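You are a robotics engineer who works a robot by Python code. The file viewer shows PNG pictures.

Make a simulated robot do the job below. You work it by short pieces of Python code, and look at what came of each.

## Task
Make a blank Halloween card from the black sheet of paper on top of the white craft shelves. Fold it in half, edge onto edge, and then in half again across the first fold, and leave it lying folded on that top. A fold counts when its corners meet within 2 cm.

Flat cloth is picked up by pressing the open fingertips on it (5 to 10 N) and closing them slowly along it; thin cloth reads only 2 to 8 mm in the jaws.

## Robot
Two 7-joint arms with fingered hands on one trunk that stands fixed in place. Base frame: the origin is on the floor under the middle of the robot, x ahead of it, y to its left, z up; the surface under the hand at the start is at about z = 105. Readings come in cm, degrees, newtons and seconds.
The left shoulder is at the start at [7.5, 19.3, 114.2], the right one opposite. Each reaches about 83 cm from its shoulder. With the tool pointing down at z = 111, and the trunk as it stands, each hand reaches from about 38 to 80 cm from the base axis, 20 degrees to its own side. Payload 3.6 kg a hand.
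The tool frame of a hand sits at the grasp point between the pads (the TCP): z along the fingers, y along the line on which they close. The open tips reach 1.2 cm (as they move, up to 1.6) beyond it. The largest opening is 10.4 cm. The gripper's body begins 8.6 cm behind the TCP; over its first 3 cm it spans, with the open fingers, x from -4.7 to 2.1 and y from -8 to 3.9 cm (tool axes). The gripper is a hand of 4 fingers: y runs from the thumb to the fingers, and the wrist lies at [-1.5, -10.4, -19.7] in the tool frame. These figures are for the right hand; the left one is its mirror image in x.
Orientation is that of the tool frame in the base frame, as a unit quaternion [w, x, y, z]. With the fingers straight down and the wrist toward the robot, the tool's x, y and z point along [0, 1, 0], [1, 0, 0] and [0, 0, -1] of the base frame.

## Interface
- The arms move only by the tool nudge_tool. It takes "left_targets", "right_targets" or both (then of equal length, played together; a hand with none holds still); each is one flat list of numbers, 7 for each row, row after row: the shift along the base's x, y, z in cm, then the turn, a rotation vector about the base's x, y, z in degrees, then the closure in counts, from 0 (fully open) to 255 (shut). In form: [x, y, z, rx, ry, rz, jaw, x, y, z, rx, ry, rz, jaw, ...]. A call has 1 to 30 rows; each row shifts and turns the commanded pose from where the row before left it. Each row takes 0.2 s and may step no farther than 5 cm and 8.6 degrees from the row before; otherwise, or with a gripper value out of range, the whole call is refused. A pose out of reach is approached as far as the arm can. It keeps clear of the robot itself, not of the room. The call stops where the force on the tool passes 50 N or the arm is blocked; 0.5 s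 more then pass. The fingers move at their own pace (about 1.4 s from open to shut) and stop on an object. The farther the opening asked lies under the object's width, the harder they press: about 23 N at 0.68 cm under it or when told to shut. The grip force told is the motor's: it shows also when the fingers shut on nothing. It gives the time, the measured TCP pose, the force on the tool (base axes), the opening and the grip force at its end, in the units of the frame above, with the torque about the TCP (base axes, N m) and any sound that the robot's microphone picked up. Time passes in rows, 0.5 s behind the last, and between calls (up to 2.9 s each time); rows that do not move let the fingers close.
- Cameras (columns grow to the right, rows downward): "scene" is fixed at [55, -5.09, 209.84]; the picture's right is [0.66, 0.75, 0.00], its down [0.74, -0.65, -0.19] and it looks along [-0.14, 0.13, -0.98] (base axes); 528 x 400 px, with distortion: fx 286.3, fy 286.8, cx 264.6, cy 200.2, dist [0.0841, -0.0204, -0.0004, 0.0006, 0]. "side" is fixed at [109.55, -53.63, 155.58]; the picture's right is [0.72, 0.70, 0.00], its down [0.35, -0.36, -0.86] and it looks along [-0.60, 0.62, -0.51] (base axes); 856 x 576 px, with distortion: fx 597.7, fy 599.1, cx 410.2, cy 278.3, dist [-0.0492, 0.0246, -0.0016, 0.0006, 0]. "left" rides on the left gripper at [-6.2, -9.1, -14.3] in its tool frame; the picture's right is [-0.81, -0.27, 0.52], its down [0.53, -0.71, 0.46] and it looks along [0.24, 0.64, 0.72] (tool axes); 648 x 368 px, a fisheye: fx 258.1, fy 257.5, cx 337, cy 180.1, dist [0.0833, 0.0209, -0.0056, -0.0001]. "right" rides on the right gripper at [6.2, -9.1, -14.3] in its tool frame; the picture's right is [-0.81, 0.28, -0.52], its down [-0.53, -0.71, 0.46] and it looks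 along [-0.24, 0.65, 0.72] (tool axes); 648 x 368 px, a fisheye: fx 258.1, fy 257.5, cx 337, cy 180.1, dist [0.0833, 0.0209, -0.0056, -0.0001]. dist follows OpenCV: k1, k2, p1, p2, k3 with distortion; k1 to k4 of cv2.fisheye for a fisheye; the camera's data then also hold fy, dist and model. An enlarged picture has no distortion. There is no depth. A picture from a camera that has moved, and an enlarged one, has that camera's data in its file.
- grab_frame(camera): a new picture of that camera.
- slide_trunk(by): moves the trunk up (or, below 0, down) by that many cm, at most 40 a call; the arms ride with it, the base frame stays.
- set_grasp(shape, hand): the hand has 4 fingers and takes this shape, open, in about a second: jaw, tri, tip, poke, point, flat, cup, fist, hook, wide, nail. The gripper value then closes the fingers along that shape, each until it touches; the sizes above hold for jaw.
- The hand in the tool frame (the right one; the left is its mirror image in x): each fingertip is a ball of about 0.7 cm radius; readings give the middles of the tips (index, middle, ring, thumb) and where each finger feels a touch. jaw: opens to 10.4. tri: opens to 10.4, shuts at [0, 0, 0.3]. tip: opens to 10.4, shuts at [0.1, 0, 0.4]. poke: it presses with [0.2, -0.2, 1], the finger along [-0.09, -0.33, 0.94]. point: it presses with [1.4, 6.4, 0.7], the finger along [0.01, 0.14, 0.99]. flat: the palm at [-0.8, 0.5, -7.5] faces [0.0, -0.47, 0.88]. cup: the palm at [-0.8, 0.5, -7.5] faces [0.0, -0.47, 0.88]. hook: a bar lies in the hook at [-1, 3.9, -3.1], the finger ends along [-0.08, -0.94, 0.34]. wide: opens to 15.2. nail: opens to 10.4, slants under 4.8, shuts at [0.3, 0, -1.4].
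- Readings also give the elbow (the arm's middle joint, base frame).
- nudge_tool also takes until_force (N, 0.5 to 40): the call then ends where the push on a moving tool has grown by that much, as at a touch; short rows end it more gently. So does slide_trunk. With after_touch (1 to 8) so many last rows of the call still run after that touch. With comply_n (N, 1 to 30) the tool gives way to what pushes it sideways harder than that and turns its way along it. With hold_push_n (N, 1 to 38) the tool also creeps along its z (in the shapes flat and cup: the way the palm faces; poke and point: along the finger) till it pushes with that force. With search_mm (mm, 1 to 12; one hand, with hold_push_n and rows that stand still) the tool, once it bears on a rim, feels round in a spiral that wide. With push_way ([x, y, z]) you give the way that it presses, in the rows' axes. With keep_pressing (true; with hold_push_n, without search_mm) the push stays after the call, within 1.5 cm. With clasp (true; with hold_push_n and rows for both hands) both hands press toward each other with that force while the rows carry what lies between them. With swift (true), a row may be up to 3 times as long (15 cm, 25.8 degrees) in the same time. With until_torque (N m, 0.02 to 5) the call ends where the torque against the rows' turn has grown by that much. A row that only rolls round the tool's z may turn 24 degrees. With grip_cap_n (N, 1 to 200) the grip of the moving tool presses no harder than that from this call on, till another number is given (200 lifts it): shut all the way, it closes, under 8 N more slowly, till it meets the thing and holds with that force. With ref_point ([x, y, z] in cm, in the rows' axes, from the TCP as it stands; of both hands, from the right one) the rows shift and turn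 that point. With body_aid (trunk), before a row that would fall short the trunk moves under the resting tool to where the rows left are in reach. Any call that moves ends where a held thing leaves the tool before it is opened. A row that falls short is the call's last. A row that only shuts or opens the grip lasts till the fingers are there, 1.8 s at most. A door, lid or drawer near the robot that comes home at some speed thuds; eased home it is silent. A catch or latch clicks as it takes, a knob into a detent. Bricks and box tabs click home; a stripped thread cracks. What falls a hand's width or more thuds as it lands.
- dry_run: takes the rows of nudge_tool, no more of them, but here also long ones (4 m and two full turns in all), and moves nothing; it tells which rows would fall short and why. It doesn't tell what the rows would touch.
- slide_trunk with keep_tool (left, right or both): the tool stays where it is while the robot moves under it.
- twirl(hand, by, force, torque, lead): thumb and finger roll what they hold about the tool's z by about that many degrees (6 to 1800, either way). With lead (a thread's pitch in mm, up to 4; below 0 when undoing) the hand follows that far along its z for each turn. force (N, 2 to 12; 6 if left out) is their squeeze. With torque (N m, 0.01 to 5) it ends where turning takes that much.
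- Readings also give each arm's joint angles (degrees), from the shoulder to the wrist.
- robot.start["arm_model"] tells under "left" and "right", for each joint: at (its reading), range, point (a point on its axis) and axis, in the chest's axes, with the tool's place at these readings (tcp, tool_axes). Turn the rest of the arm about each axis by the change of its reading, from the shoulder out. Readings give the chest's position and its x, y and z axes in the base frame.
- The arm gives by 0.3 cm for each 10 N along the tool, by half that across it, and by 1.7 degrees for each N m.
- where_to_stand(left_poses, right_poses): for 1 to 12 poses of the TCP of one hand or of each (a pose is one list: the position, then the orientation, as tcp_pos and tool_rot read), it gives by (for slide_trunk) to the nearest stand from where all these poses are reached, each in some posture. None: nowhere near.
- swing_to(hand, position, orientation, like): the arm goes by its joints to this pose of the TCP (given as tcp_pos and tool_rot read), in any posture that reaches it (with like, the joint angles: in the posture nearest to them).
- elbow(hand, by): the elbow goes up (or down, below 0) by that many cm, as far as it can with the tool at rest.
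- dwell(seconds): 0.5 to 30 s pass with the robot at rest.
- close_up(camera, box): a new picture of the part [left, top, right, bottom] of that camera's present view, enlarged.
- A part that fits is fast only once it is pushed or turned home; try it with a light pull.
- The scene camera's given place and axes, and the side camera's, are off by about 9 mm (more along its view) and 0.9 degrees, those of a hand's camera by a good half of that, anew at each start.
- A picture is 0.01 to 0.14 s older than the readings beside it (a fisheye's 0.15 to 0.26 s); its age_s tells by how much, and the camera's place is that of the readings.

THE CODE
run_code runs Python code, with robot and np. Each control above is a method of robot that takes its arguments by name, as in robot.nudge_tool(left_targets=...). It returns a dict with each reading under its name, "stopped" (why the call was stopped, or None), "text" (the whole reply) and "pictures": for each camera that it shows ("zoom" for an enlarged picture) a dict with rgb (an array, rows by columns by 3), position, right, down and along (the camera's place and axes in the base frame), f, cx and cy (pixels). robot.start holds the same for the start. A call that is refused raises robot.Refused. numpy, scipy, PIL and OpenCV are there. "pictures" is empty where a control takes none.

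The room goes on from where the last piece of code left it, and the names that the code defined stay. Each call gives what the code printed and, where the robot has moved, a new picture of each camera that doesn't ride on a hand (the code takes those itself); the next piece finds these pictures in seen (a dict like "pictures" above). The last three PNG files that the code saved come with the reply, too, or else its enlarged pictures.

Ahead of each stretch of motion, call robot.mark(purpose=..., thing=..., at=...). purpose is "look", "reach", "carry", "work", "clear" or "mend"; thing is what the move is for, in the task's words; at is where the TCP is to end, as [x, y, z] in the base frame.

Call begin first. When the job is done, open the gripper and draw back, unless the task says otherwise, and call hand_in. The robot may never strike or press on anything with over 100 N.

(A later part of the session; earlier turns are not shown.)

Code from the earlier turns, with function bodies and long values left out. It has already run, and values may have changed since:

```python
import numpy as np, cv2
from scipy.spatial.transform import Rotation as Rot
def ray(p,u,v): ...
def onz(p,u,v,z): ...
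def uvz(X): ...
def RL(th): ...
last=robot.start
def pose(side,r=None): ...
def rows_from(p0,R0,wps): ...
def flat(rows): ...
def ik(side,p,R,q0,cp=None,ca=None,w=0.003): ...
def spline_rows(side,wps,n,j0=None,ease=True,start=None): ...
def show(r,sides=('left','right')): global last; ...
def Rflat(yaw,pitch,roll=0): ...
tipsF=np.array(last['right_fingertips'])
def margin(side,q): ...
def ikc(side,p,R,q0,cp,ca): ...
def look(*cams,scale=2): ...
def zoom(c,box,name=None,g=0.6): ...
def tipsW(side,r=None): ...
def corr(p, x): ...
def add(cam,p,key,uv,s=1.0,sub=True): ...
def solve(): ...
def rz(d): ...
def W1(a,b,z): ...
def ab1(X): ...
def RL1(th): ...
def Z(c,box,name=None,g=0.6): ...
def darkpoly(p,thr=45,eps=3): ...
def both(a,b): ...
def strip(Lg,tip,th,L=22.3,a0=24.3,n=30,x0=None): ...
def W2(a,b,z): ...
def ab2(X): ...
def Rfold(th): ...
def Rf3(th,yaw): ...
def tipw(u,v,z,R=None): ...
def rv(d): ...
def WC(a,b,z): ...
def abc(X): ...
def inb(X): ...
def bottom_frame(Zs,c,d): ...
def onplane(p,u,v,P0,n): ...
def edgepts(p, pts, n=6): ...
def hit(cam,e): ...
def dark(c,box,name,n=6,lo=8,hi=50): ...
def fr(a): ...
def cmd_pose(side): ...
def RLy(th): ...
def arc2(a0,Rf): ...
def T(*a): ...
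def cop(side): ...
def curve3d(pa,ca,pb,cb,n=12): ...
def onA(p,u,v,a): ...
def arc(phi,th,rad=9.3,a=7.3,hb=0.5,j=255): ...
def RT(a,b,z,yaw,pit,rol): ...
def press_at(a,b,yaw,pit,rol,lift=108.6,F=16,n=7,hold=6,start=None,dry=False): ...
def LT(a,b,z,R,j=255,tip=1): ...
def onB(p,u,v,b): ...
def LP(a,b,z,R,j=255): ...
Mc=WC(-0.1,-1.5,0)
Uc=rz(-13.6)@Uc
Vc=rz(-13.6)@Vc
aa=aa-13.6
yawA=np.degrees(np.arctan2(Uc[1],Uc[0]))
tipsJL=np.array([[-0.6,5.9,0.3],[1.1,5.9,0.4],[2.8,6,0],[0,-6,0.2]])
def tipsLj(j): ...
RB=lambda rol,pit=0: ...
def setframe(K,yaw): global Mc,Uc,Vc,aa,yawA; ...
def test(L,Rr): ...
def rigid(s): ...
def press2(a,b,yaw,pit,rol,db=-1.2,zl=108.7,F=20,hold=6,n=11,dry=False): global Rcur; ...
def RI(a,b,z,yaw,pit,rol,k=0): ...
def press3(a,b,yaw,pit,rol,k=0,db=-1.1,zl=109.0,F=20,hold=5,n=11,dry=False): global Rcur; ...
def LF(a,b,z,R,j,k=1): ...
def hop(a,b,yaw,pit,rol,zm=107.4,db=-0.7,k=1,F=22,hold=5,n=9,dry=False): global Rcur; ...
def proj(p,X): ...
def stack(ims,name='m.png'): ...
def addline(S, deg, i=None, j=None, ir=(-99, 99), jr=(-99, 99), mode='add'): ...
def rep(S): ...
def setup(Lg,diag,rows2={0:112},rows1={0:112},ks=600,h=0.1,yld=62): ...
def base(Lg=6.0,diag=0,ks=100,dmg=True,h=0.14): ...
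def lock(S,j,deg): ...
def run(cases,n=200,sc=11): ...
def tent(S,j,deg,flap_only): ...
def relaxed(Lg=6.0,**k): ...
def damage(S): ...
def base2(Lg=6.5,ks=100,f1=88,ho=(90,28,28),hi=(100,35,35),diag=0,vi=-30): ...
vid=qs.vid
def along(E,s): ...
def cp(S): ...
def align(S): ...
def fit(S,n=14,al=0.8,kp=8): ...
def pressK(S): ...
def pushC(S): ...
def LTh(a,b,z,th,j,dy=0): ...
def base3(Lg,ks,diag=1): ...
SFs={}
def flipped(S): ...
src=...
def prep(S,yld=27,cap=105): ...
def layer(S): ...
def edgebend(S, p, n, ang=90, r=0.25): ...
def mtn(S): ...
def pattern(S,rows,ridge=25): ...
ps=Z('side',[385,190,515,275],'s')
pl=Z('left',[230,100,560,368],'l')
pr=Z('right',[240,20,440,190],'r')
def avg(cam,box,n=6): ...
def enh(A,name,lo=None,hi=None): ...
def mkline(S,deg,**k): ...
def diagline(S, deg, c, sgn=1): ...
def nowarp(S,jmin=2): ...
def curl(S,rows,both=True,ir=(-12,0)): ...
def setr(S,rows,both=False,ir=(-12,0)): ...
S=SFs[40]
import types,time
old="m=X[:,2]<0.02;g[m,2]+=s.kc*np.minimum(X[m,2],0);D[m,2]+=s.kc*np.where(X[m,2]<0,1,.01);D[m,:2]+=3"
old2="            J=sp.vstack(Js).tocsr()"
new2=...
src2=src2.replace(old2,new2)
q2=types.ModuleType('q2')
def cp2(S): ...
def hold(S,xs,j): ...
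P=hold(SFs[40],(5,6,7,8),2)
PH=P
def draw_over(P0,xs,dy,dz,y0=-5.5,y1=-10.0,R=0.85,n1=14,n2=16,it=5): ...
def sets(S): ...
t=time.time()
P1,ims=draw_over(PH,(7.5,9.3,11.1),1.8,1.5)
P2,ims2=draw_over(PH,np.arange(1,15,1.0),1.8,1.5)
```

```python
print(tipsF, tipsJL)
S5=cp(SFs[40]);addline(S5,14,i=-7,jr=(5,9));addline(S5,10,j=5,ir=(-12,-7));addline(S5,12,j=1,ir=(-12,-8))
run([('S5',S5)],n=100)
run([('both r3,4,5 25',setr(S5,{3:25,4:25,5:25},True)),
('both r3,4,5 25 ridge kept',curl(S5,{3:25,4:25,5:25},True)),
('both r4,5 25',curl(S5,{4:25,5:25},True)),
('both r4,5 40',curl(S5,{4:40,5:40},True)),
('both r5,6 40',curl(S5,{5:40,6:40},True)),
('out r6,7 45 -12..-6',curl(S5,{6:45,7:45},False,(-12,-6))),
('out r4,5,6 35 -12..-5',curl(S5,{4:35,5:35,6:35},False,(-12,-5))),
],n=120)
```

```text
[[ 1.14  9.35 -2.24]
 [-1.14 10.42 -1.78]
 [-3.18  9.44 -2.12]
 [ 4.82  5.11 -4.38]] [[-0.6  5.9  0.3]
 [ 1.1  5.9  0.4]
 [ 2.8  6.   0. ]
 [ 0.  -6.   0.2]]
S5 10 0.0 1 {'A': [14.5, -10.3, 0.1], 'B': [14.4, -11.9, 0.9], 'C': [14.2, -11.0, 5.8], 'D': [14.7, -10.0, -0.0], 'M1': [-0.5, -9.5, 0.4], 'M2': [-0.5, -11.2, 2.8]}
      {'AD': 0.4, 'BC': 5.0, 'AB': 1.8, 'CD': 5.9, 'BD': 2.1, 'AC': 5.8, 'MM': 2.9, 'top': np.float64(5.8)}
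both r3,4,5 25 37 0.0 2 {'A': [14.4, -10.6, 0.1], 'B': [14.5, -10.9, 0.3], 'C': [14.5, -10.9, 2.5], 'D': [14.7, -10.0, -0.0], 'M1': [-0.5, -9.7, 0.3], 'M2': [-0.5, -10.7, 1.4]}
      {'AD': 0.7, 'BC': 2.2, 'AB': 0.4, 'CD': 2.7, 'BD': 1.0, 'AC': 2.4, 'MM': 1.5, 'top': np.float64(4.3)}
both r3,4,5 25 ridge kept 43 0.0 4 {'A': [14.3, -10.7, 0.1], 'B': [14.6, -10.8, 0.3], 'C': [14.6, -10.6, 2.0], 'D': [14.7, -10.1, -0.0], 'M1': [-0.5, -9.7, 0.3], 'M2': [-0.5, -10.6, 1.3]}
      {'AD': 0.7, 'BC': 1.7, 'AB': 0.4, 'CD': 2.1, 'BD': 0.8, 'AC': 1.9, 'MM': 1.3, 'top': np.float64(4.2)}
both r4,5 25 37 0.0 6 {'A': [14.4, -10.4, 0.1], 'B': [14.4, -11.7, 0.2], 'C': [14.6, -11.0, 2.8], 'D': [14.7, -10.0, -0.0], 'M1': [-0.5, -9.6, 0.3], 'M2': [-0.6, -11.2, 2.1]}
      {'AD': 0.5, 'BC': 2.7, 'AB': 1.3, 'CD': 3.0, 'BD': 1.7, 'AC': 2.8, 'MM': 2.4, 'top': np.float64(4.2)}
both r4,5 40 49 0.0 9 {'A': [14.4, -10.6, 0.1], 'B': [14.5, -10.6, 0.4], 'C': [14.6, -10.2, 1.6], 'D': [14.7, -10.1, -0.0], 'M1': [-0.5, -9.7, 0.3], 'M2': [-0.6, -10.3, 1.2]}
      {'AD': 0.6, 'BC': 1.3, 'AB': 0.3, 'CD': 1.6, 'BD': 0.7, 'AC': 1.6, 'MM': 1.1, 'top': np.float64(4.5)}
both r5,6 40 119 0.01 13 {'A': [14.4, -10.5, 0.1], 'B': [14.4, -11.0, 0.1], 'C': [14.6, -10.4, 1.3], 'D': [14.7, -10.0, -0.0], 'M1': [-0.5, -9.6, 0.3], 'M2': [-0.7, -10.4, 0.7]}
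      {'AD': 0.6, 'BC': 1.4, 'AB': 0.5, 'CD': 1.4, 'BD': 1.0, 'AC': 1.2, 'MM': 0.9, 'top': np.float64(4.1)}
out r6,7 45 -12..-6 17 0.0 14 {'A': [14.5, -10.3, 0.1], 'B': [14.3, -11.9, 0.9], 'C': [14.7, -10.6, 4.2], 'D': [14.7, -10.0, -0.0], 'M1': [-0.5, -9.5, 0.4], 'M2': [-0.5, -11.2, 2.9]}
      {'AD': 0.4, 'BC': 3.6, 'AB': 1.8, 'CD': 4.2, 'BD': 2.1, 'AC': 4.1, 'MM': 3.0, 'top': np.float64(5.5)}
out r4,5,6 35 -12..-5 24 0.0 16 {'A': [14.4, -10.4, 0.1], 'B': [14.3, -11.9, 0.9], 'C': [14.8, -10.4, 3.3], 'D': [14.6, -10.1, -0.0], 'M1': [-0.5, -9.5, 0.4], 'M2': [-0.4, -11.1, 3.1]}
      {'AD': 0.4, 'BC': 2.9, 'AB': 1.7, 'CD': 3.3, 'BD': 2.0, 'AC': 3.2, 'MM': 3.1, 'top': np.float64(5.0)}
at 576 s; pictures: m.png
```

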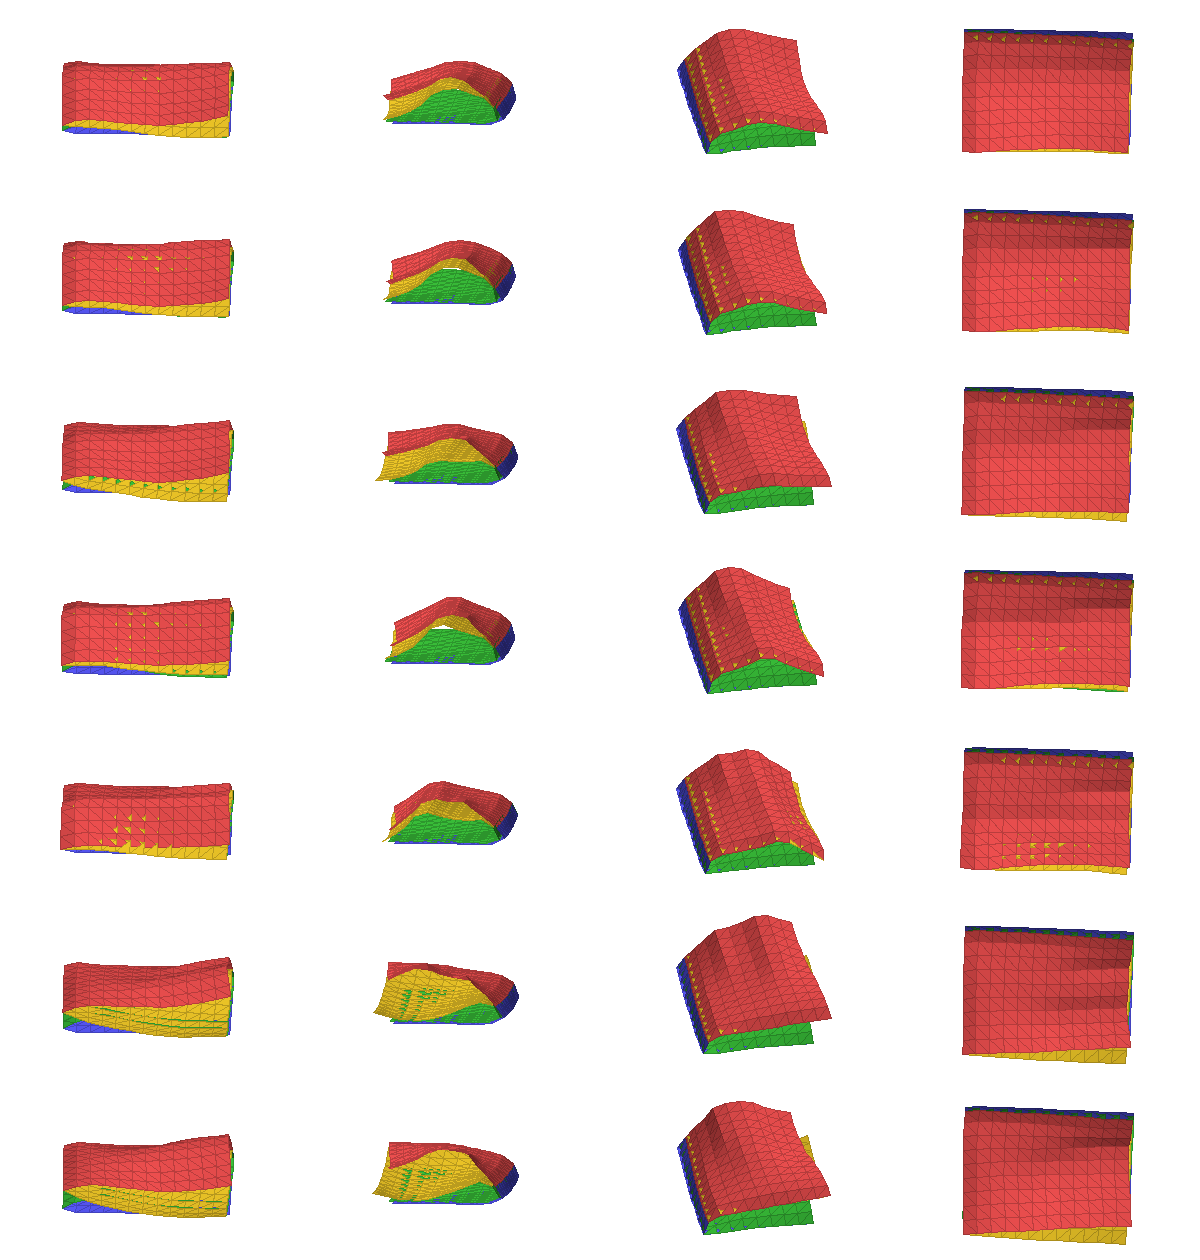

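```python
def blade(xt,yb,zi,R=0.85,slope=0.1):
    return [(np.array([x,yb,zi-dz+slope*(xt-x)*(1 if dz else 0.6)]),R) for dz in (0,2.1) for x in np.arange(xt,-2.5,-0.8)]
def jaw(x,yc,z,d,R=0.78):
    B=[]
    for dz,dy in ((0,0),(0.9,0.3),(1.8,0.6)):
        B+=[(np.array([x+dx,yc-d/2-dy,z+dz+ddz]),R) for dx,ddz in ((-0.6,0),(1.1,-0.1),(2.8,0.3))]+[(np.array([x,yc+d/2+dy,z+dz+0.1]),R)]
    return B
def lifted(S,xt=5,yb=-2.6,zi=6.0):
    P=cp2(prep(S));P.kp=P.kc*0.05;P.ye=-99
    basep={vid(-i,-j):tuple(P.X[vid(-i,-j)]) for i,j in((2,3),(4,3),(2,5))}
    vs=[vid(0,7),vid(4,7),vid(8,7)];X0=P.X[vs].copy()
    for an in np.radians(np.linspace(5,66,14)):
        c=np.array([0,0.3,0.3]);Rm=Rot.from_rotvec([-an,0,0]).as_matrix()
        P.pins={**basep,**{v:(np.nan,)+tuple((Rm@(x-c)+c)[1:]) for v,x in zip(vs,X0)}};P.it(4,mx=0.35)
    P.pins=basep;P.balls=blade(xt,yb,zi);P.it(30,mx=0.15);return P
t=time.time()
PL=lifted(S5);print(rep(PL),time.time()-t)
def wrap(P0,x,yb,zi,xt,path):
    P=cp2(P0);ims=[];bl=blade(xt,yb,zi) if xt is not None else []
    for k in range(len(path)-1):
        a,b=np.array(path[k]),np.array(path[k+1]);n=max(2,int(np.linalg.norm(b-a)/0.3))
        for f in np.linspace(0,1,n+1)[1:]:
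            P.balls=bl+jaw(*(a+(b-a)*f));P.it(3,mx=0.25)
        P.it(5,mx=0.2);ims.append(P.draw(sc=11,sz=(300,180)))
    return P,ims
PW,ims=wrap(PL,2.5,-2.6,6.0,5,[(2.5,-2.6,12,9),(2.5,-2.6,7,8),(2.5,-2.6,4.8,6),(2.5,-2.6,4.2,4.2)])
print(time.time()-t);sets(PW)
stack([PL.draw(sc=11,sz=(300,180))]+ims)
```

```text
({'A': [14.9, -9.2, 1.0], 'B': [14.8, -6.2, 9.7], 'C': [14.2, 0.9, 12.7], 'D': [15.4, -8.4, -0.0], 'M1': [0.4, -9.6, 0.7], 'M2': [-0.1, -3.6, 11.9], 'K': [-0.6, 0.8, 1.3], 'Ho': [14.6, 1.6, 1.5], 'Hi': [14.8, 1.1, 1.4]}, {'AD': 1.4, 'BC': 7.7, 'AB': 9.2, 'CD': 15.8, 'BD': 10.0, 'AC': 15.5, 'MM': 12.7, 'top': np.float64(12.7)}) 4.06312108039856
10.766661882400513
  row 2 [0, 1, 0, 0, 0, -1, -2, -4, -5, -6, -7, -7]  base [-8, -5, -5, -11]
  row 3 [0, 0, 0, 0, 0, -1, -1, -1, 50, 55, 52, 50]  base [3, 3, 0, -3]
  row 4 [0, 0, 0, 0, 0, -1, -1, -2, -2, -2, -2, -2]  base [0, 0, 0, 0]
  row 5 [0, 0, 0, 0, 0, 0, 0, -3, -4, -4, -3, -1]  base [0, 0, 0, 0]
  row 6 [0, 0, 0, 0, 0, 0, 0, 0, 0, 0, 0, 1]  base [-1, 0, 0, 0]
  row 7 [0, 0, 0, 0, 0, 0, 0, 0, 0, 0, 0, 1]  base [-3, 0, 0, 0]
  row 8 [0, 0, 0, 0, 0, 0, 0, 0, 0, 0, 0, 1]  base [-4, 0, 0, 0]
at 576 s; pictures: m.png
```

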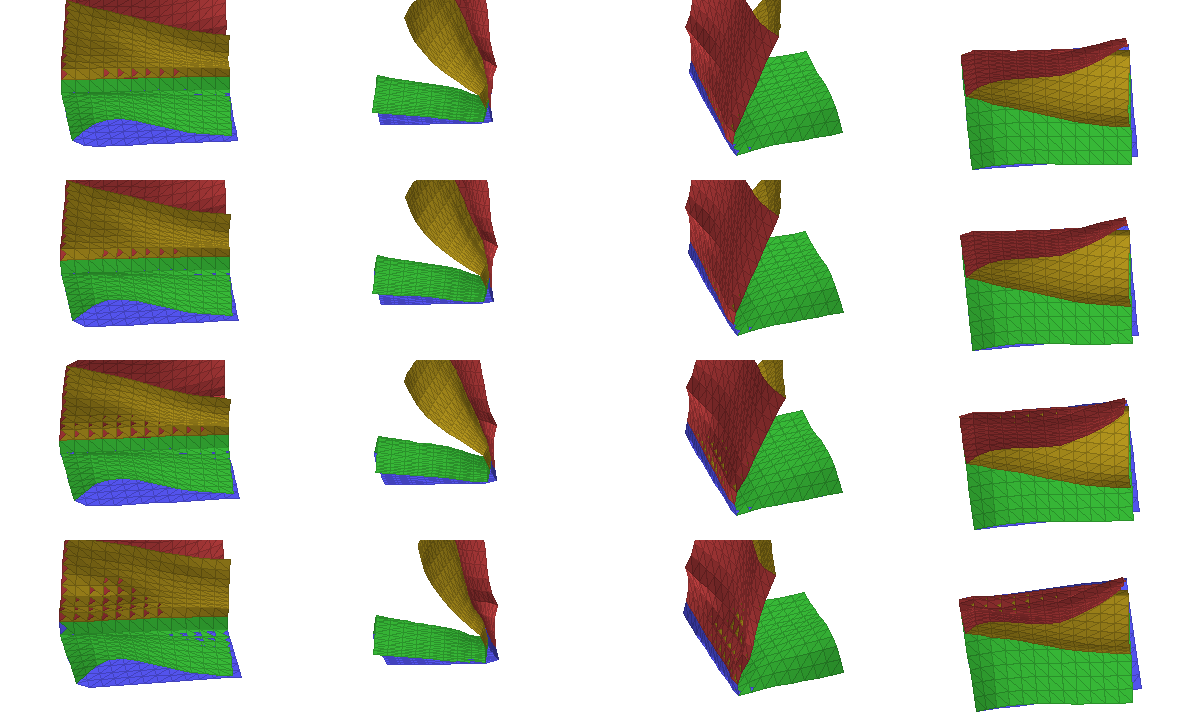

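```python
def blade(xt,yb,zi,R=0.85,slope=0.1):
    B=[(np.array([x,yb,zi+slope*(xt-x)*0.6]),R) for x in np.arange(xt,-2.5,-0.8)]
    if zi>4.2: B+=[(np.array([x,yb,zi-2.1+slope*(xt-x)]),R) for x in np.arange(xt,-2.5,-0.8)]
    return B
def lifted(S,xt=5,yb=-7,zi=2.6):
    P=cp2(prep(S));P.kp=P.kc*0.05;P.ye=-99
    basep={vid(-i,-j):tuple(P.X[vid(-i,-j)]) for i,j in((2,3),(4,3),(2,5))}
    vs=[vid(0,7),vid(4,7)];X0=P.X[vs].copy()
    for an in np.radians(np.linspace(5,28,8)):
        c=np.array([0,0.3,0.3]);Rm=Rot.from_rotvec([-an,0,0]).as_matrix()
        P.pins={**basep,**{v:(np.nan,np.nan,(Rm@(x-c)+c)[2]) for v,x in zip(vs,X0)}};P.it(4,mx=0.35)
    P.pins=basep;P.balls=blade(xt,yb,zi);P.it(30,mx=0.15);return P
def wrap(P0,path,dr=True):
    # path rows: x, y fingers, z fingers, y thumb, z thumb, xt, yb, zi
    P=cp2(P0);ims=[]
    def B(q):
        x,yf,zf,yt,zt,xt,yb,zi=q;o=blade(xt,yb,zi) if xt>-2 else []
        for dz,dy in ((0,0),(0.9,0.3),(1.8,0.6)):
            o+=[(np.array([x+dx,yf-dy,zf+dz+ddz]),0.78) for dx,ddz in ((-0.6,0),(1.1,-0.1),(2.8,0.3))]+[(np.array([x,yt+dy,zt+dz]),0.78)]
        return o
    for k in range(len(path)-1):
        a,b=np.array(path[k],float),np.array(path[k+1],float);n=max(2,int(np.abs(b-a).max()/0.2))
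        for f in np.linspace(0,1,n+1)[1:]:
            P.balls=B(a+(b-a)*f);P.it(3,mx=0.25)
        P.it(5,mx=0.2);ims.append(P.draw(sc=11,sz=(300,180)))
    return P,ims
t=time.time()
PL=lifted(S5);print(rep(PL),time.time()-t)
PW,ims=wrap(PL,[(2.5,-9.3,9.5,2.3,9.5,5,-7,2.6),(2.5,-9.3,5,2.3,5,5,-6.5,2.8),(2.5,-8.2,4.8,2.3,4.8,5,-5,5),(2.5,-6.3,3.9,1.5,3.9,5,-3.6,5.9),(2.5,-4.7,3.9,-0.5,3.9,5,-2.6,5.9)])
print(time.time()-t);sets(PW)
stack([PL.draw(sc=11,sz=(300,180))]+ims)
```

```text
({'A': [14.9, -9.6, 0.2], 'B': [14.9, -10.9, 2.0], 'C': [14.8, -8.6, 8.1], 'D': [15.3, -9.0, -0.0], 'M1': [0.2, -9.7, 0.7], 'M2': [0.1, -10.5, 5.7], 'K': [-0.4, 0.1, 1.6], 'Ho': [14.8, 0.4, 1.5], 'Hi': [14.9, 0.1, 1.6]}, {'AD': 0.7, 'BC': 6.5, 'AB': 2.2, 'CD': 8.1, 'BD': 2.8, 'AC': 8.0, 'MM': 5.1, 'top': np.float64(8.1)}) 2.9492859840393066
17.073717832565308
  row 2 [0, 1, 0, 0, 0, -1, -2, -4, -5, -6, -7, -7]  base [-8, -5, -5, -11]
  row 3 [0, 0, 0, 0, 0, -1, 0, 8, 56, 55, 52, 50]  base [3, 3, 0, -3]
  row 4 [7, 1, 6, 7, 8, 4, 0, -2, -2, -2, -2, -2]  base [0, 0, 0, 0]
  row 5 [67, 64, 63, 58, 49, 39, 29, 16, 5, -2, -3, -1]  base [0, 0, 0, 0]
  row 6 [0, 1, 2, 4, 0, 0, 0, 0, 0, 0, 0, 1]  base [-1, 0, 0, 0]
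  row 7 [0, 0, 0, 0, 0, 0, 0, 0, 0, 0, 0, 1]  base [-3, 0, 0, 0]
  row 8 [0, 0, 0, 0, 0, 0, 0, 0, 0, 0, 0, 1]  base [-4, 0, 0, 0]
at 576 s; pictures: m.png
```

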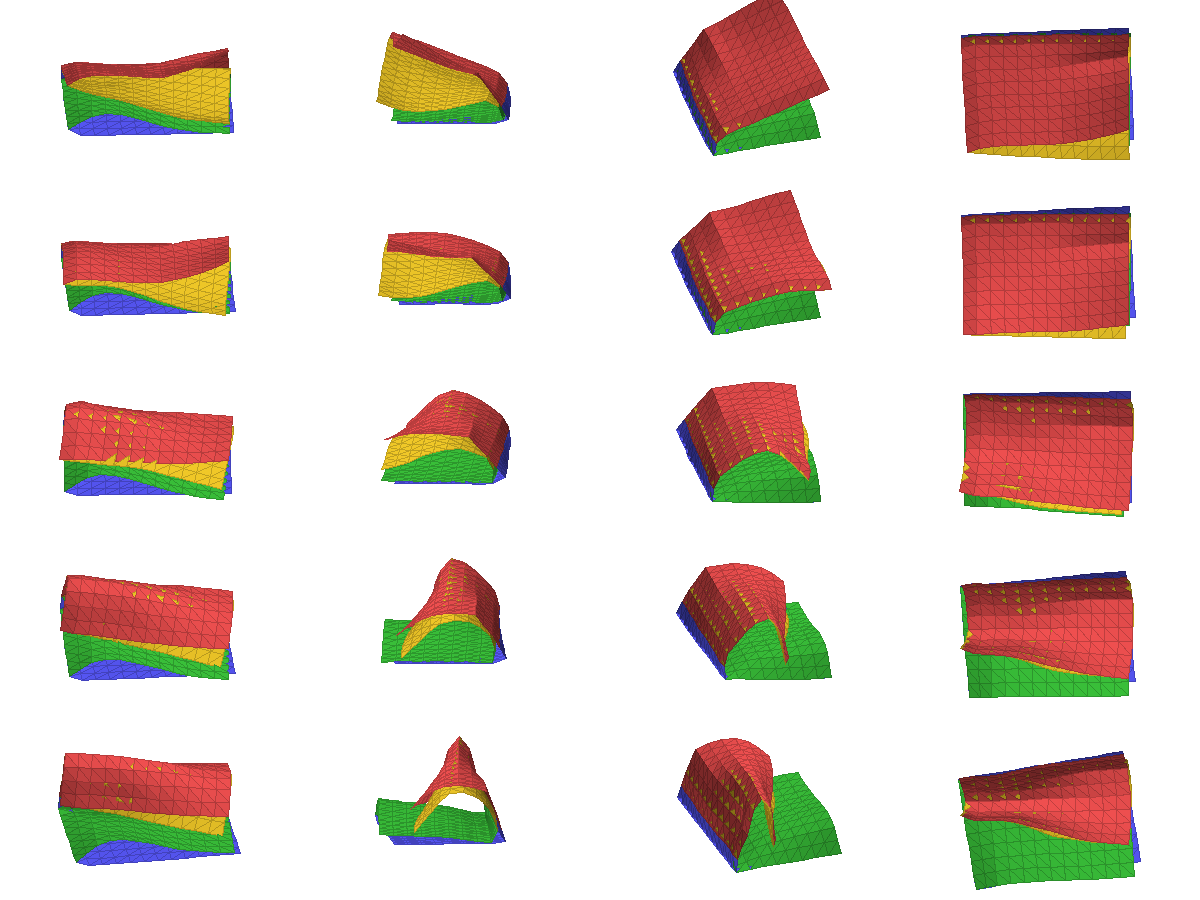

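```python
def release(P):
    P=cp2(P);P.balls=[];P.it(12,mx=0.3);P.pins={};P.it(120,plastic=False,mx=0.3);print(rep(P));return P
t=time.time()
F0=release(PW)
PZ,ims=wrap(PW,[(2.5,-4.7,3.9,-0.5,3.9,5,-2.6,5.9),(7,-4.8,3.7,-0.3,3.7,5,-2.6,5.9),(11.5,-4.8,3.3,-0.3,3.3,5,-2.6,5.9)])
sets(PZ);F1=release(PZ);print(time.time()-t)
stack([F0.draw(sc=11,sz=(300,180))]+ims+[F1.draw(sc=11,sz=(300,180))])
```

```text
({'A': [15.2, -8.5, 0.1], 'B': [15.0, -9.9, 0.0], 'C': [15.1, -9.6, 2.5], 'D': [15.5, -7.9, -0.0], 'M1': [0.3, -9.2, 0.3], 'M2': [-0.1, -10.3, 1.0], 'K': [-0.6, 0.4, 1.6], 'Ho': [14.6, 1.3, 1.6], 'Hi': [14.8, 1.1, 1.6]}, {'AD': 0.7, 'BC': 2.5, 'AB': 1.4, 'CD': 3.0, 'BD': 2.1, 'AC': 2.6, 'MM': 1.4, 'top': np.float64(3.6)})
  row 2 [0, 1, 0, 0, 0, -1, -2, -4, -5, -6, -7, -7]  base [-8, -5, -5, -11]
  row 3 [0, 0, 0, 0, 0, -1, 0, 8, 56, 55, 52, 50]  base [3, 3, 0, -3]
  row 4 [7, 1, 6, 7, 8, 4, 0, -2, -2, -2, -2, -2]  base [0, 0, 0, 0]
  row 5 [67, 64, 64, 62, 63, 64, 65, 66, 64, 63, 60, 55]  base [0, 0, 0, 0]
  row 6 [0, 2, 3, 5, 6, 7, 7, 5, 4, 1, 0, 1]  base [-1, 0, 0, 0]
  row 7 [0, 0, 0, 0, 0, 0, 0, 0, 0, 0, 0, 1]  base [-3, 0, 0, 0]
  row 8 [0, 0, 0, 0, 0, 0, 0, 0, 0, 0, 0, 1]  base [-4, 0, 0, 0]
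({'A': [14.1, -10.5, 0.1], 'B': [14.1, -10.6, 0.3], 'C': [14.3, -10.3, 1.7], 'D': [14.4, -9.9, -0.0], 'M1': [-0.8, -8.8, 0.3], 'M2': [-0.9, -9.2, 0.9], 'K': [-0.1, 0.9, 1.6], 'Ho': [15.1, -0.6, 1.5], 'Hi': [15.2, -0.8, 1.6]}, {'AD': 0.7, 'BC': 1.4, 'AB': 0.2, 'CD': 1.7, 'BD': 0.8, 'AC': 1.6, 'MM': 0.7, 'top': np.float64(4.3)})
22.388455629348755
at 576 s; pictures: m.png
```

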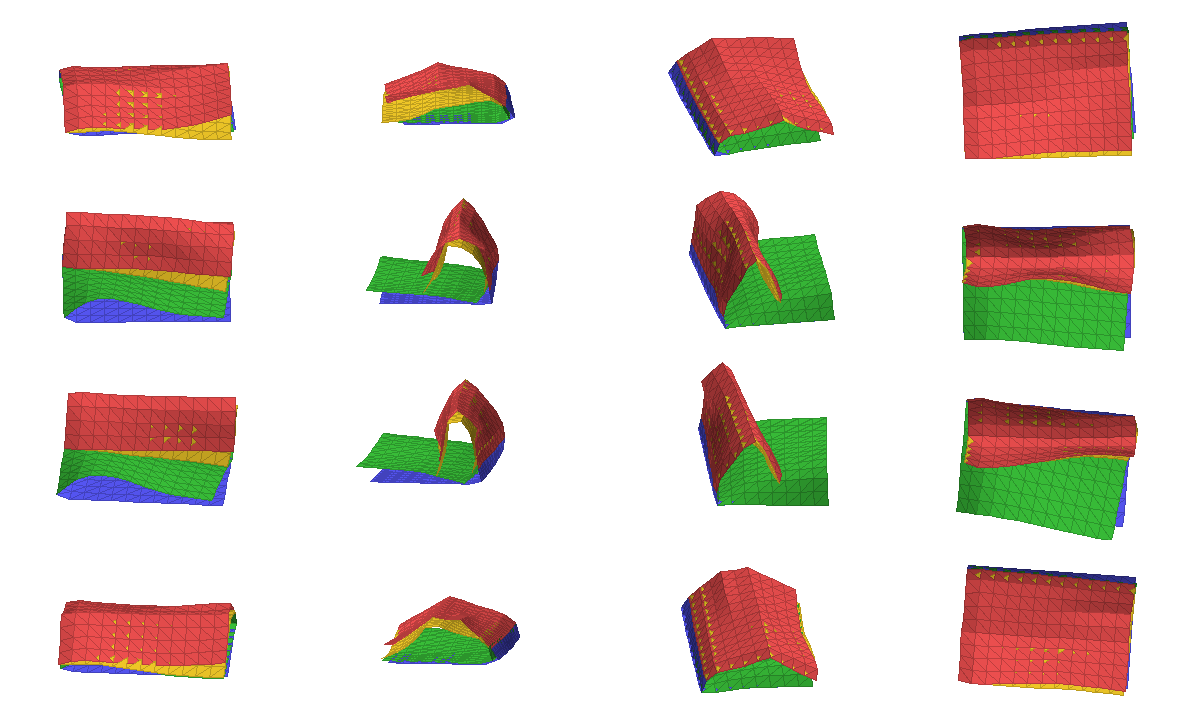

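```python
print('Ho',T((pr,217,192),(pl,190,416)))
for nm,(p_,u,v) in dict(h1=(pr,190,330),h2=(pr,205,290),h3=(pl,290,355),h4=(pl,330,330)).items():
    print(nm,[abc(onz(p_,u,v,z)).round(1).tolist() for z in (105.5,106.5,107.3)])
print('M2',[abc(onz(ps,242,440,z)).round(1).tolist() for z in (107,107.5,108,108.5)])
print('Ktop',T((ps,63,286),(pr,212,436)))
print(aa,yawA,uvz(Mc))
pR,RR=pose('right');print(abc(tipsW('right')).round(1),last['right_joint angles'],uvz(last['right_elbow']))
for s in ('left','right'): print(s,[j['range'] for j in robot.start['arm_model'][s]['joints']] if 'joints' in robot.start['arm_model'][s] else robot.start['arm_model'][s].keys())
```

```text
Ho ([13.8, 0.6, 106.8], [0.23, 0.23])
h1 [[7.0, -0.5, 105.5], [5.7, -0.2, 106.5], [4.7, -0.1, 107.3]]
h2 [[9.6, -0.6, 105.5], [8.2, -0.3, 106.5], [7.0, -0.1, 107.3]]
h3 [[6.4, 0.0, 105.5], [6.2, 0.2, 106.5], [6.0, 0.4, 107.3]]
h4 [[3.4, -0.2, 105.5], [3.3, -0.0, 106.5], [3.2, 0.1, 107.3]]
M2 [[1.4, -10.2, 107.0], [1.0, -11.1, 107.5], [0.7, -11.9, 108.0], [0.3, -12.8, 108.5]]
Ktop ([-0.0, -1.4, 107.9], [0.09, 0.09])
19.538910542941053 66.83891054294105 [15.03  1.33  0.  ]
[[  1.9  -5.8 111.9]
 [  2.4  -8.1 111.4]
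 [  1.1 -10.  112. ]
 [ -1.4  -1.9 113.8]] [131.3, 23.7, -70.7, 120.7, -98.0, 79.5, -134.8] [ 44.92 -33.17 120.35]
left dict_keys(['at', 'range', 'point', 'axis', 'slides', 'tcp', 'tool_axes'])
right dict_keys(['at', 'range', 'point', 'axis', 'slides', 'tcp', 'tool_axes'])
at 576 s; pictures: none, as the robot has not moved
```

```python
setframe(WC(-0.1,-0.6,0),72.1);print(uvz(Mc))
for s in ('left','right'): print(s,robot.start['arm_model'][s]['range'])
def ona(pic,u,v,a):
    o,d=ray(pic,u,v);t=(a-(o-Mc)@Uc)/(d@Uc);return abc(o+t*d).round(1).tolist()
print('flap crease',[ona(ps,u,v,0) for u,v in ((63,286),(100,337),(130,363),(190,405),(242,440))])
print('base crease',[ona(ps,u,v,0) for u,v in ((56,345),(85,388),(130,428),(180,468),(230,501))])
print('flap crease R',[ona(pr,u,v,0) for u,v in ((212,436),(260,469),(330,500),(400,526),(438,542))])
print('base crease R',[ona(pr,u,v,0) for u,v in ((173,467),(230,503),(300,533),(403,567))])
fT=np.array([0,.883,.469]);nT=np.array([0,-.469,.883]);BT=np.stack([[1,0,0],fT,nT],1)
def Rbl(yaw,sl,ro):
    y,s,r=np.radians([yaw,sl,ro]);f=np.array([np.cos(y)*np.cos(s),np.sin(y)*np.cos(s),-np.sin(s)]);l=np.array([-np.sin(y),np.cos(y),0]);u=np.cross(f,l)
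    x=np.cos(r)*l+np.sin(r)*u;return np.stack([x,f,np.cross(x,f)],1)@BT.T
def RB_(a,b,z,dyaw,sl,ro,k=0):
    R=Rbl(yawA+dyaw,sl,ro);return (WC(a,b,z)-R@tipsF[k],R,0)
def tipsOf(w): return abc(tipsF@w[1].T+w[0]).round(1).tolist()
wps=[RB_(-2.5,-8,107.5,-8,18,0,1),RB_(-0.3,-8,106.4,-5,16,0,1),RB_(1.5,-8,107.8,-5,14,0,1),RB_(5.5,-7.6,108.3,-3,12,0,1),RB_(4.5,-8.5,107.8,0,10,30,2),RB_(4.5,-6.5,107.2,0,10,60,2),RB_(4.5,-4,106.7,0,10,90,2)]
for w in wps: print(tipsOf(w))
rows=spline_rows('right',wps,26);d=robot.dry_run(right_targets=flat(rows));print(d['text'])
```

```text
[15.63  1.43  0.  ]
left [[-66.0, 170.0], [-23.0, 147.0], [-147.0, 147.0], [2.0, 144.0], [-164.0, 164.0], [-115.0, 115.0], [-172.0, 172.0]]
right [[-66.0, 170.0], [-23.0, 147.0], [-147.0, 147.0], [2.0, 144.0], [-164.0, 164.0], [-115.0, 115.0], [-172.0, 172.0]]
flap crease [[0.0, -0.7, 107.8], [-0.0, -2.9, 107.2], [0.0, -4.7, 107.2], [-0.0, -8.0, 107.4], [-0.0, -10.8, 107.7]]
base crease [[-0.0, -0.2, 105.7], [-0.0, -2.0, 105.2], [-0.0, -4.6, 105.1], [-0.0, -7.5, 105.3], [0.0, -10.2, 105.6]]
flap crease R [[0.0, -0.8, 108.0], [0.0, -2.7, 107.6], [0.0, -5.3, 107.6], [0.0, -8.1, 107.8], [0.0, -9.8, 107.9]]
base crease R [[-0.0, -0.4, 106.1], [0.0, -2.7, 105.6], [0.0, -5.6, 105.5], [0.0, -9.9, 105.9]]
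[[-3.3, -5.6, 107.8], [-2.5, -8.0, 107.5], [-3.8, -9.9, 107.7], [-7.3, -1.3, 109.1]]
[[-1.2, -5.6, 106.6], [-0.3, -8.0, 106.4], [-1.5, -9.9, 106.5], [-5.5, -1.6, 107.8]]
[[0.6, -5.6, 108.0], [1.5, -8.0, 107.8], [0.3, -9.9, 107.9], [-3.7, -1.6, 109.0]]
[[4.5, -5.3, 108.4], [5.5, -7.6, 108.3], [4.4, -9.6, 108.4], [0.0, -1.3, 109.3]]
[[4.8, -4.8, 110.0], [5.7, -6.8, 108.8], [4.5, -8.5, 107.8], [0.4, -1.6, 112.6]]
[[5.0, -4.4, 110.9], [5.8, -5.6, 108.8], [4.5, -6.5, 107.2], [0.9, -2.5, 114.9]]
[[5.1, -4.1, 111.0], [5.9, -4.2, 108.5], [4.5, -4.0, 106.7], [1.1, -4.0, 115.4]]
every row is in reach
right fingertips at the last pose, as now bent (base frame): [[44.4, 19.7, 110.9], [44.6, 20.5, 108.6], [44.3, 19.2, 106.5], [43.3, 15.9, 114.6]]
at 576 s; pictures: scene, side
```

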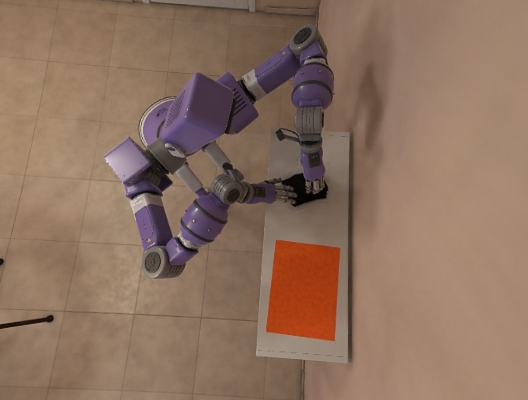

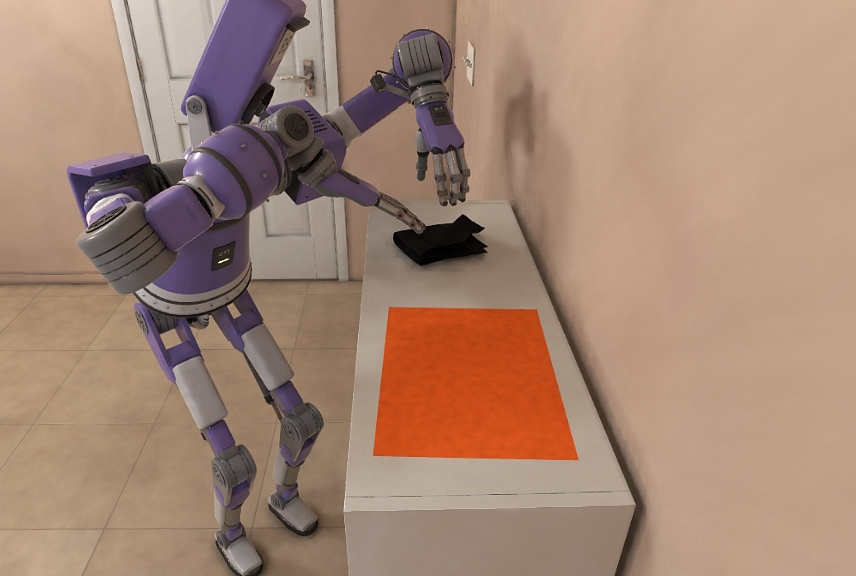

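```python
def rb(deg): return Rot.from_rotvec(Vc*np.radians(deg)).as_matrix()
Rp=rb(-6)@RLy(95)
wl=[LF(14.6,-9.0,113.8,rb(-3)@RLy(94),20,0),LF(15.5,-8.6,111.0,Rp,20,0),LF(15.0,-8.5,107.0,Rp,20,0)]
wr=[RB_(-1.6,-8,110.6,-12,23,0,1),RB_(-2.6,-8,108.0,-7,18,0,1),RB_(-1.9,-8,106.8,-5,16,0,1)]
rl=spline_rows('left',wl,13,j0=20);rr=spline_rows('right',wr,13)
d=robot.dry_run(left_targets=flat(rl),right_targets=flat(rr));print(d['text'])
if d['text'].startswith('every'):
    robot.mark(purpose='reach',thing='bottom corner and flap of the black card',at=wl[-1][0].round(1).tolist())
    r=robot.nudge_tool(left_targets=flat(rl),right_targets=flat(rr));show(r)
    print(abc(tipsW('left')).round(1).tolist(),abc(tipsW('right')).round(1).tolist())
    ps=Z('side',[385,190,515,275],'s');pl=Z('left',[230,100,560,368],'l');pr=Z('right',[240,20,440,190],'r')
```

```text
every row is in reach
left fingertips at the last pose, as now bent (base frame): [[51.2, 27.8, 107.0], [51.9, 29.3, 107.2], [52.5, 30.8, 107.7], [41.1, 31.6, 108.1]]
right fingertips at the last pose, as now bent (base frame): [[43.2, 11.9, 107.3], [45.6, 12.1, 106.9], [47.4, 10.3, 107.3], [38.9, 9.0, 108.6]]
t 578.8 stopped None
left tcp uvz [ 12.18  16.81 107.86] F [-0.2, -0.5, -0.5] T [-0.03, 0.02, 0.0] gap 9.64 grip 0.1 q [-1.5, 107.0, 52.4, 117.7, 94.3, -72.6, 22.7] elbow [-23.49   9.12 122.51]
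   tips [[17.14, 18.5, 106.91], [16.66, 20.13, 107.12], [16.01, 21.54, 107.7], [7.11, 14.47, 108.01]]
right tcp uvz [ 26.05  -6.61 102.81] F [0.7, 0.8, 0.5] T [-0.02, -0.02, 0.01] gap 9.62 grip 0.1 q [112.5, 41.5, -68.2, 129.5, -101.8, 60.8, -157.2] elbow [ 48.19 -42.21 111.28]
   tips [[22.0, 1.37, 107.22], [23.61, 3.16, 106.84], [26.02, 3.02, 107.19], [20.71, -3.7, 108.57]]
  | left joints allow a turn about the tool's z of: [140.0, -130.0]
  | right joints allow a turn about the tool's z of: [350.0, -10.0]
  | chest position: [5.8, -0.04, 114.79]
[[14.9, -8.5, 106.9], [16.5, -8.8, 107.1], [18.1, -8.8, 107.7], [15.4, 2.3, 108.0]] [[-2.7, -5.8, 107.2], [-1.8, -8.0, 106.8], [-2.9, -10.1, 107.2], [-6.8, -2.5, 108.6]]
at 579 s; pictures: scene, side, s.png, l.png, r.png
```

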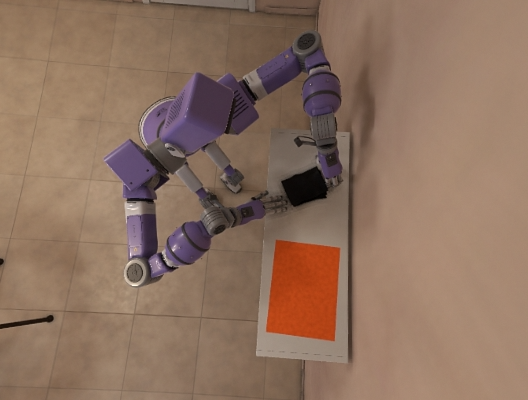

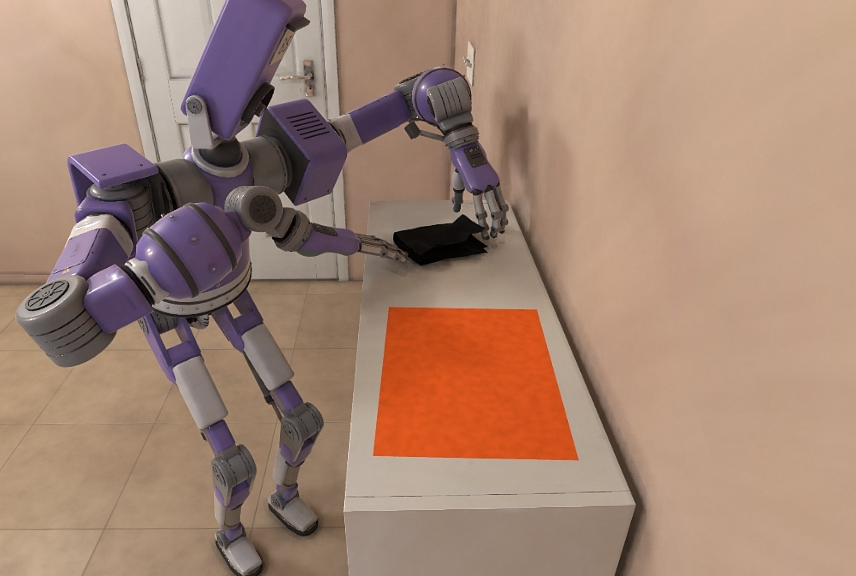

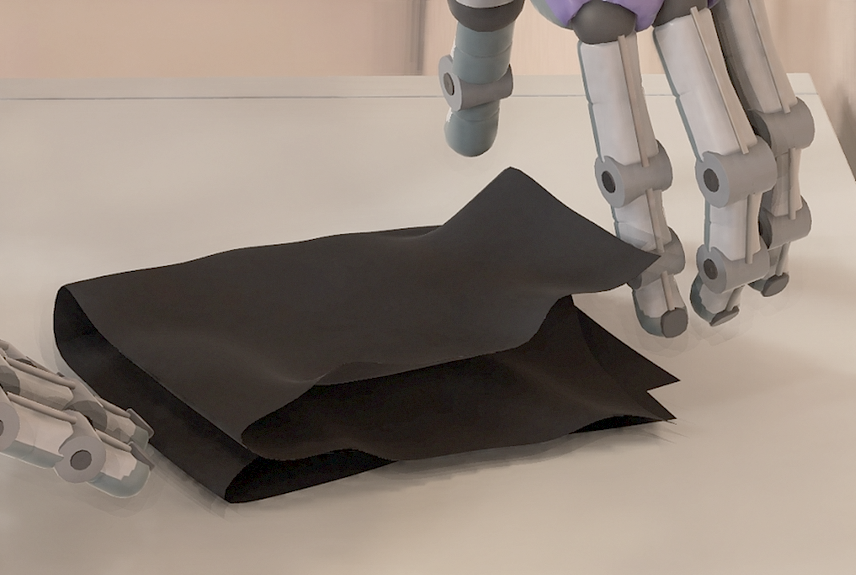

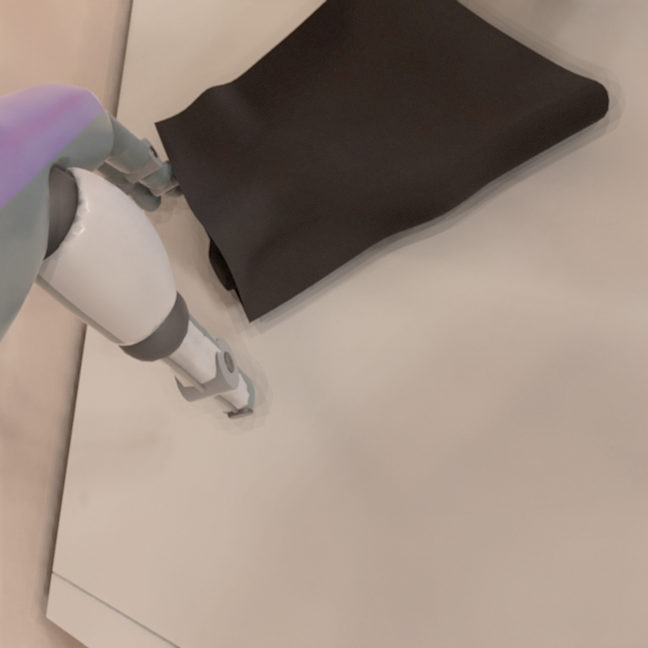

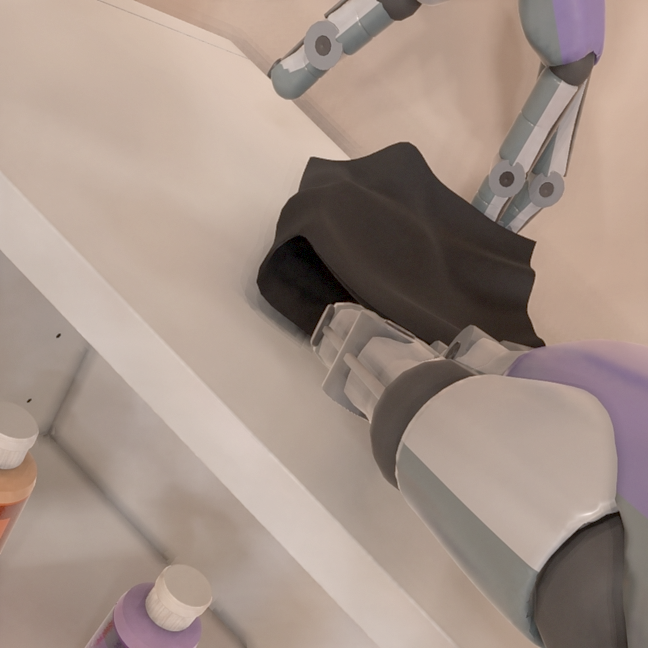

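```python
for s in ('left','right'):
    for t_ in tipsW(s): print(s,abc(t_).round(1),np.round(proj(ps,t_),0))
print('D edge',[abc(onz(ps,u,v,105.05)).round(1).tolist() for u,v in ((680,380),(630,345),(585,312),(646,392))])
print('land',[np.round(proj(ps,WC(a,b,105.05)),0) for a,b in ((14.9,-8.5),(14.5,-8.7),(14.2,-8.8))])
print('ridge',T((ps,512,167),(pr,405,142)),'C',T((ps,661,256),(pr,536,242),(pl,156,123)))
```

```text
left [ 14.9  -8.5 106.9] [663. 312.]
left [ 16.5  -8.8 107.1] [718. 296.]
left [ 18.1  -8.8 107.7] [764. 266.]
left [ 15.4   2.3 108. ] [474. 134.]
right [ -2.7  -5.8 107.2] [ 59. 400.]
right [ -1.8  -8.  106.8] [129. 439.]
right [ -2.9 -10.1 107.2] [129. 471.]
right [ -6.8  -2.5 108.6] [-133.  338.]
D edge [[15.1, -9.3, 105.0], [15.1, -6.8, 105.0], [15.1, -4.4, 105.0], [13.8, -9.5, 105.0]]
land [array([659., 370.]), array([651., 376.]), array([645., 380.])]
ridge ([13.1, -3.3, 109.7], [0.06, 0.06]) C ([13.0, -10.6, 109.9], [0.11, 0.24, 0.28])
at 579 s; pictures: none, as the robot has not moved
```

```python
w=LF(14.6,-8.6,106.2,Rp,20,0)
rl=spline_rows('left',[w],2,j0=20,ease=False)+[[0,0,-0.15,0,0,0,20]]*6
robot.mark(purpose='reach',thing='bottom corner of the black card',at=(w[0]-[0,0,0.5]).round(1).tolist())
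r=robot.nudge_tool(left_targets=flat(rl),until_force=2.0);show(r,('left',))
print(abc(tipsW('left')).round(2).tolist())
ps=Z('side',[385,190,515,275],'s')
```

```text
t 580.7 stopped stopped in row 7 (left hand): the force on the tool changed by as much as was asked; the commanded pose now lies on the row's line, as far along as the tool got
left tcp uvz [ 12.04  16.39 106.6 ] F [0.3, -0.5, 1.1] T [-0.05, -0.03, 0.03] gap 9.64 grip 0.0 q [-1.9, 105.9, 51.4, 119.7, 92.5, -71.6, 24.0] elbow [-24.     9.19 122.02]
   tips [[16.92, 18.14, 105.55], [16.51, 19.72, 105.86], [15.86, 21.12, 106.44], [6.97, 14.05, 106.75]]
  | left joints allow a turn about the tool's z of: [150.0, -130.0]
  | chest position: [5.8, -0.04, 114.79]
  | stopped in row 7 (left hand): the force on the tool changed by as much as was asked; the commanded pose now lies on the row's line, as far along as the tool got
[[14.62, -8.17, 105.55], [16.23, -8.47, 105.86], [17.78, -8.47, 106.44], [15.08, 2.57, 106.75]]
at 581 s; pictures: scene, side, s.png
```

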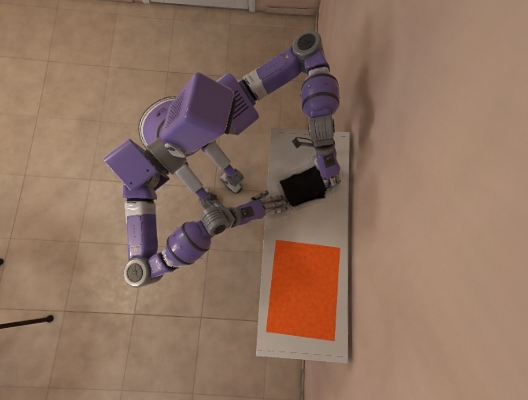

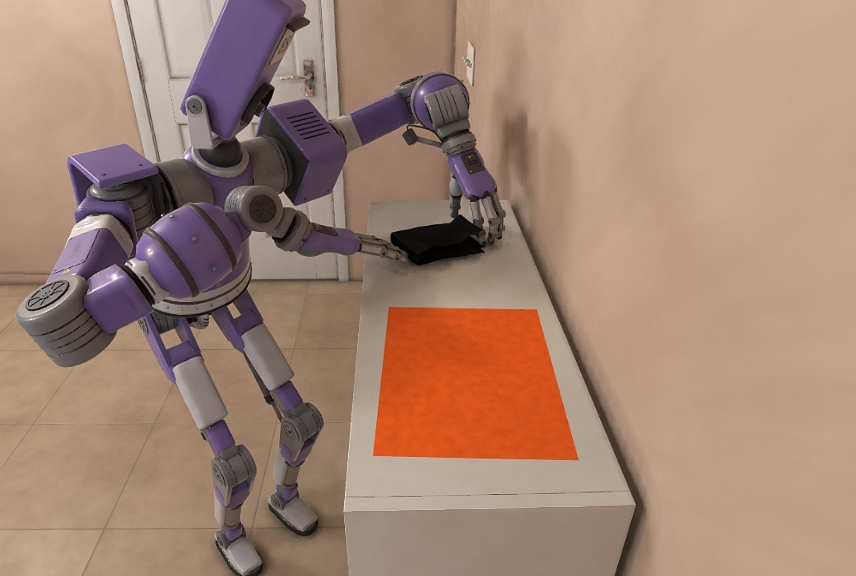

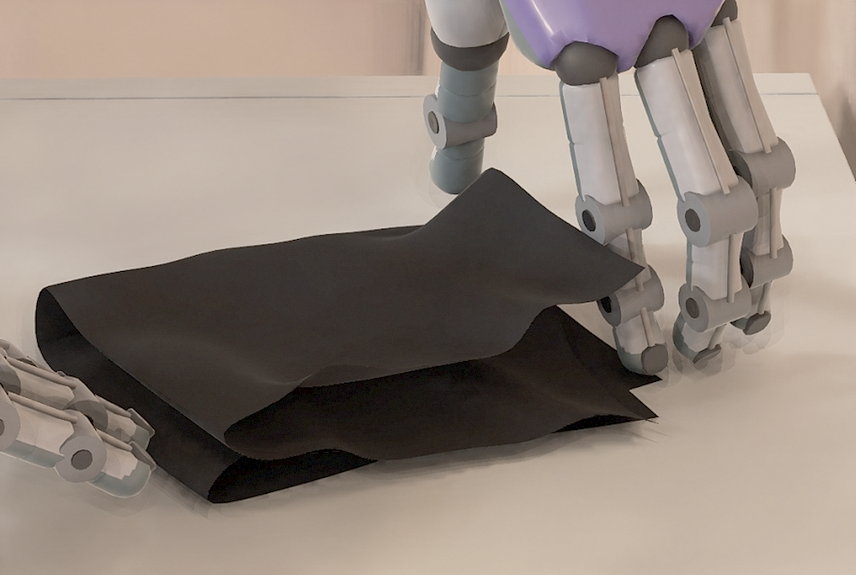

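```python
print([abc(onz(ps,u,v,z)).round(1).tolist() for u,v,z in ((662,380,105.05),(212,502,105.55),(37,340,105.8))])
setframe(WC(-0.6,0.15,0),72.1)
wr=[RB_(-0.5,-8,106.55,-5,16,0,1),RB_(0.3,-8,106.75,-5,16,0,1),RB_(1.2,-8,107.5,-5,15,0,1),RB_(2.4,-7.9,108.2,-4,14,0,1)]
rr=spline_rows('right',wr,9,start=cmd_pose('right'))
robot.mark(purpose='reach',thing='underside of the flap of the black card',at=wr[-1][0].round(1).tolist())
r=robot.nudge_tool(right_targets=flat(rr));show(r)
print(abc(tipsW('right')).round(1).tolist())
ps=Z('side',[385,190,515,275],'s');pl=Z('left',[230,40,600,330],'l');pr=Z('right',[240,20,440,190],'r')
```

```text
[[14.6, -9.1, 105.0], [-0.4, -10.0, 105.6], [-0.4, 0.2, 105.8]]
t 583.0 stopped None
left tcp uvz [ 12.04  16.39 106.61] F [0.0, 0.0, 2.0] T [-0.04, -0.05, 0.06] gap 9.64 grip 0.0 q [-1.9, 105.9, 51.4, 119.7, 92.5, -71.6, 24.0] elbow [-24.     9.19 122.02]
   tips [[16.92, 18.14, 105.56], [16.51, 19.72, 105.87], [15.86, 21.12, 106.45], [6.97, 14.05, 106.76]]
right tcp uvz [ 24.39  -3.18 103.97] F [0.3, -1.4, 0.5] T [-0.04, 0.03, 0.03] gap 9.62 grip 0.1 q [113.5, 34.5, -68.7, 124.7, -104.4, 60.6, -155.6] elbow [ 47.41 -38.42 111.6 ]
   tips [[20.31, 4.59, 108.7], [21.9, 6.41, 108.37], [24.31, 6.29, 108.69], [19.09, -0.54, 109.89]]
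  | right joints allow a turn about the tool's z of: [350.0, -10.0]
  | chest position: [5.8, -0.04, 114.79]
[[1.5, -5.7, 108.7], [2.5, -7.9, 108.4], [1.4, -10.1, 108.7], [-2.6, -2.5, 109.9]]
at 583 s; pictures: scene, side, s.png, l.png, r.png
```

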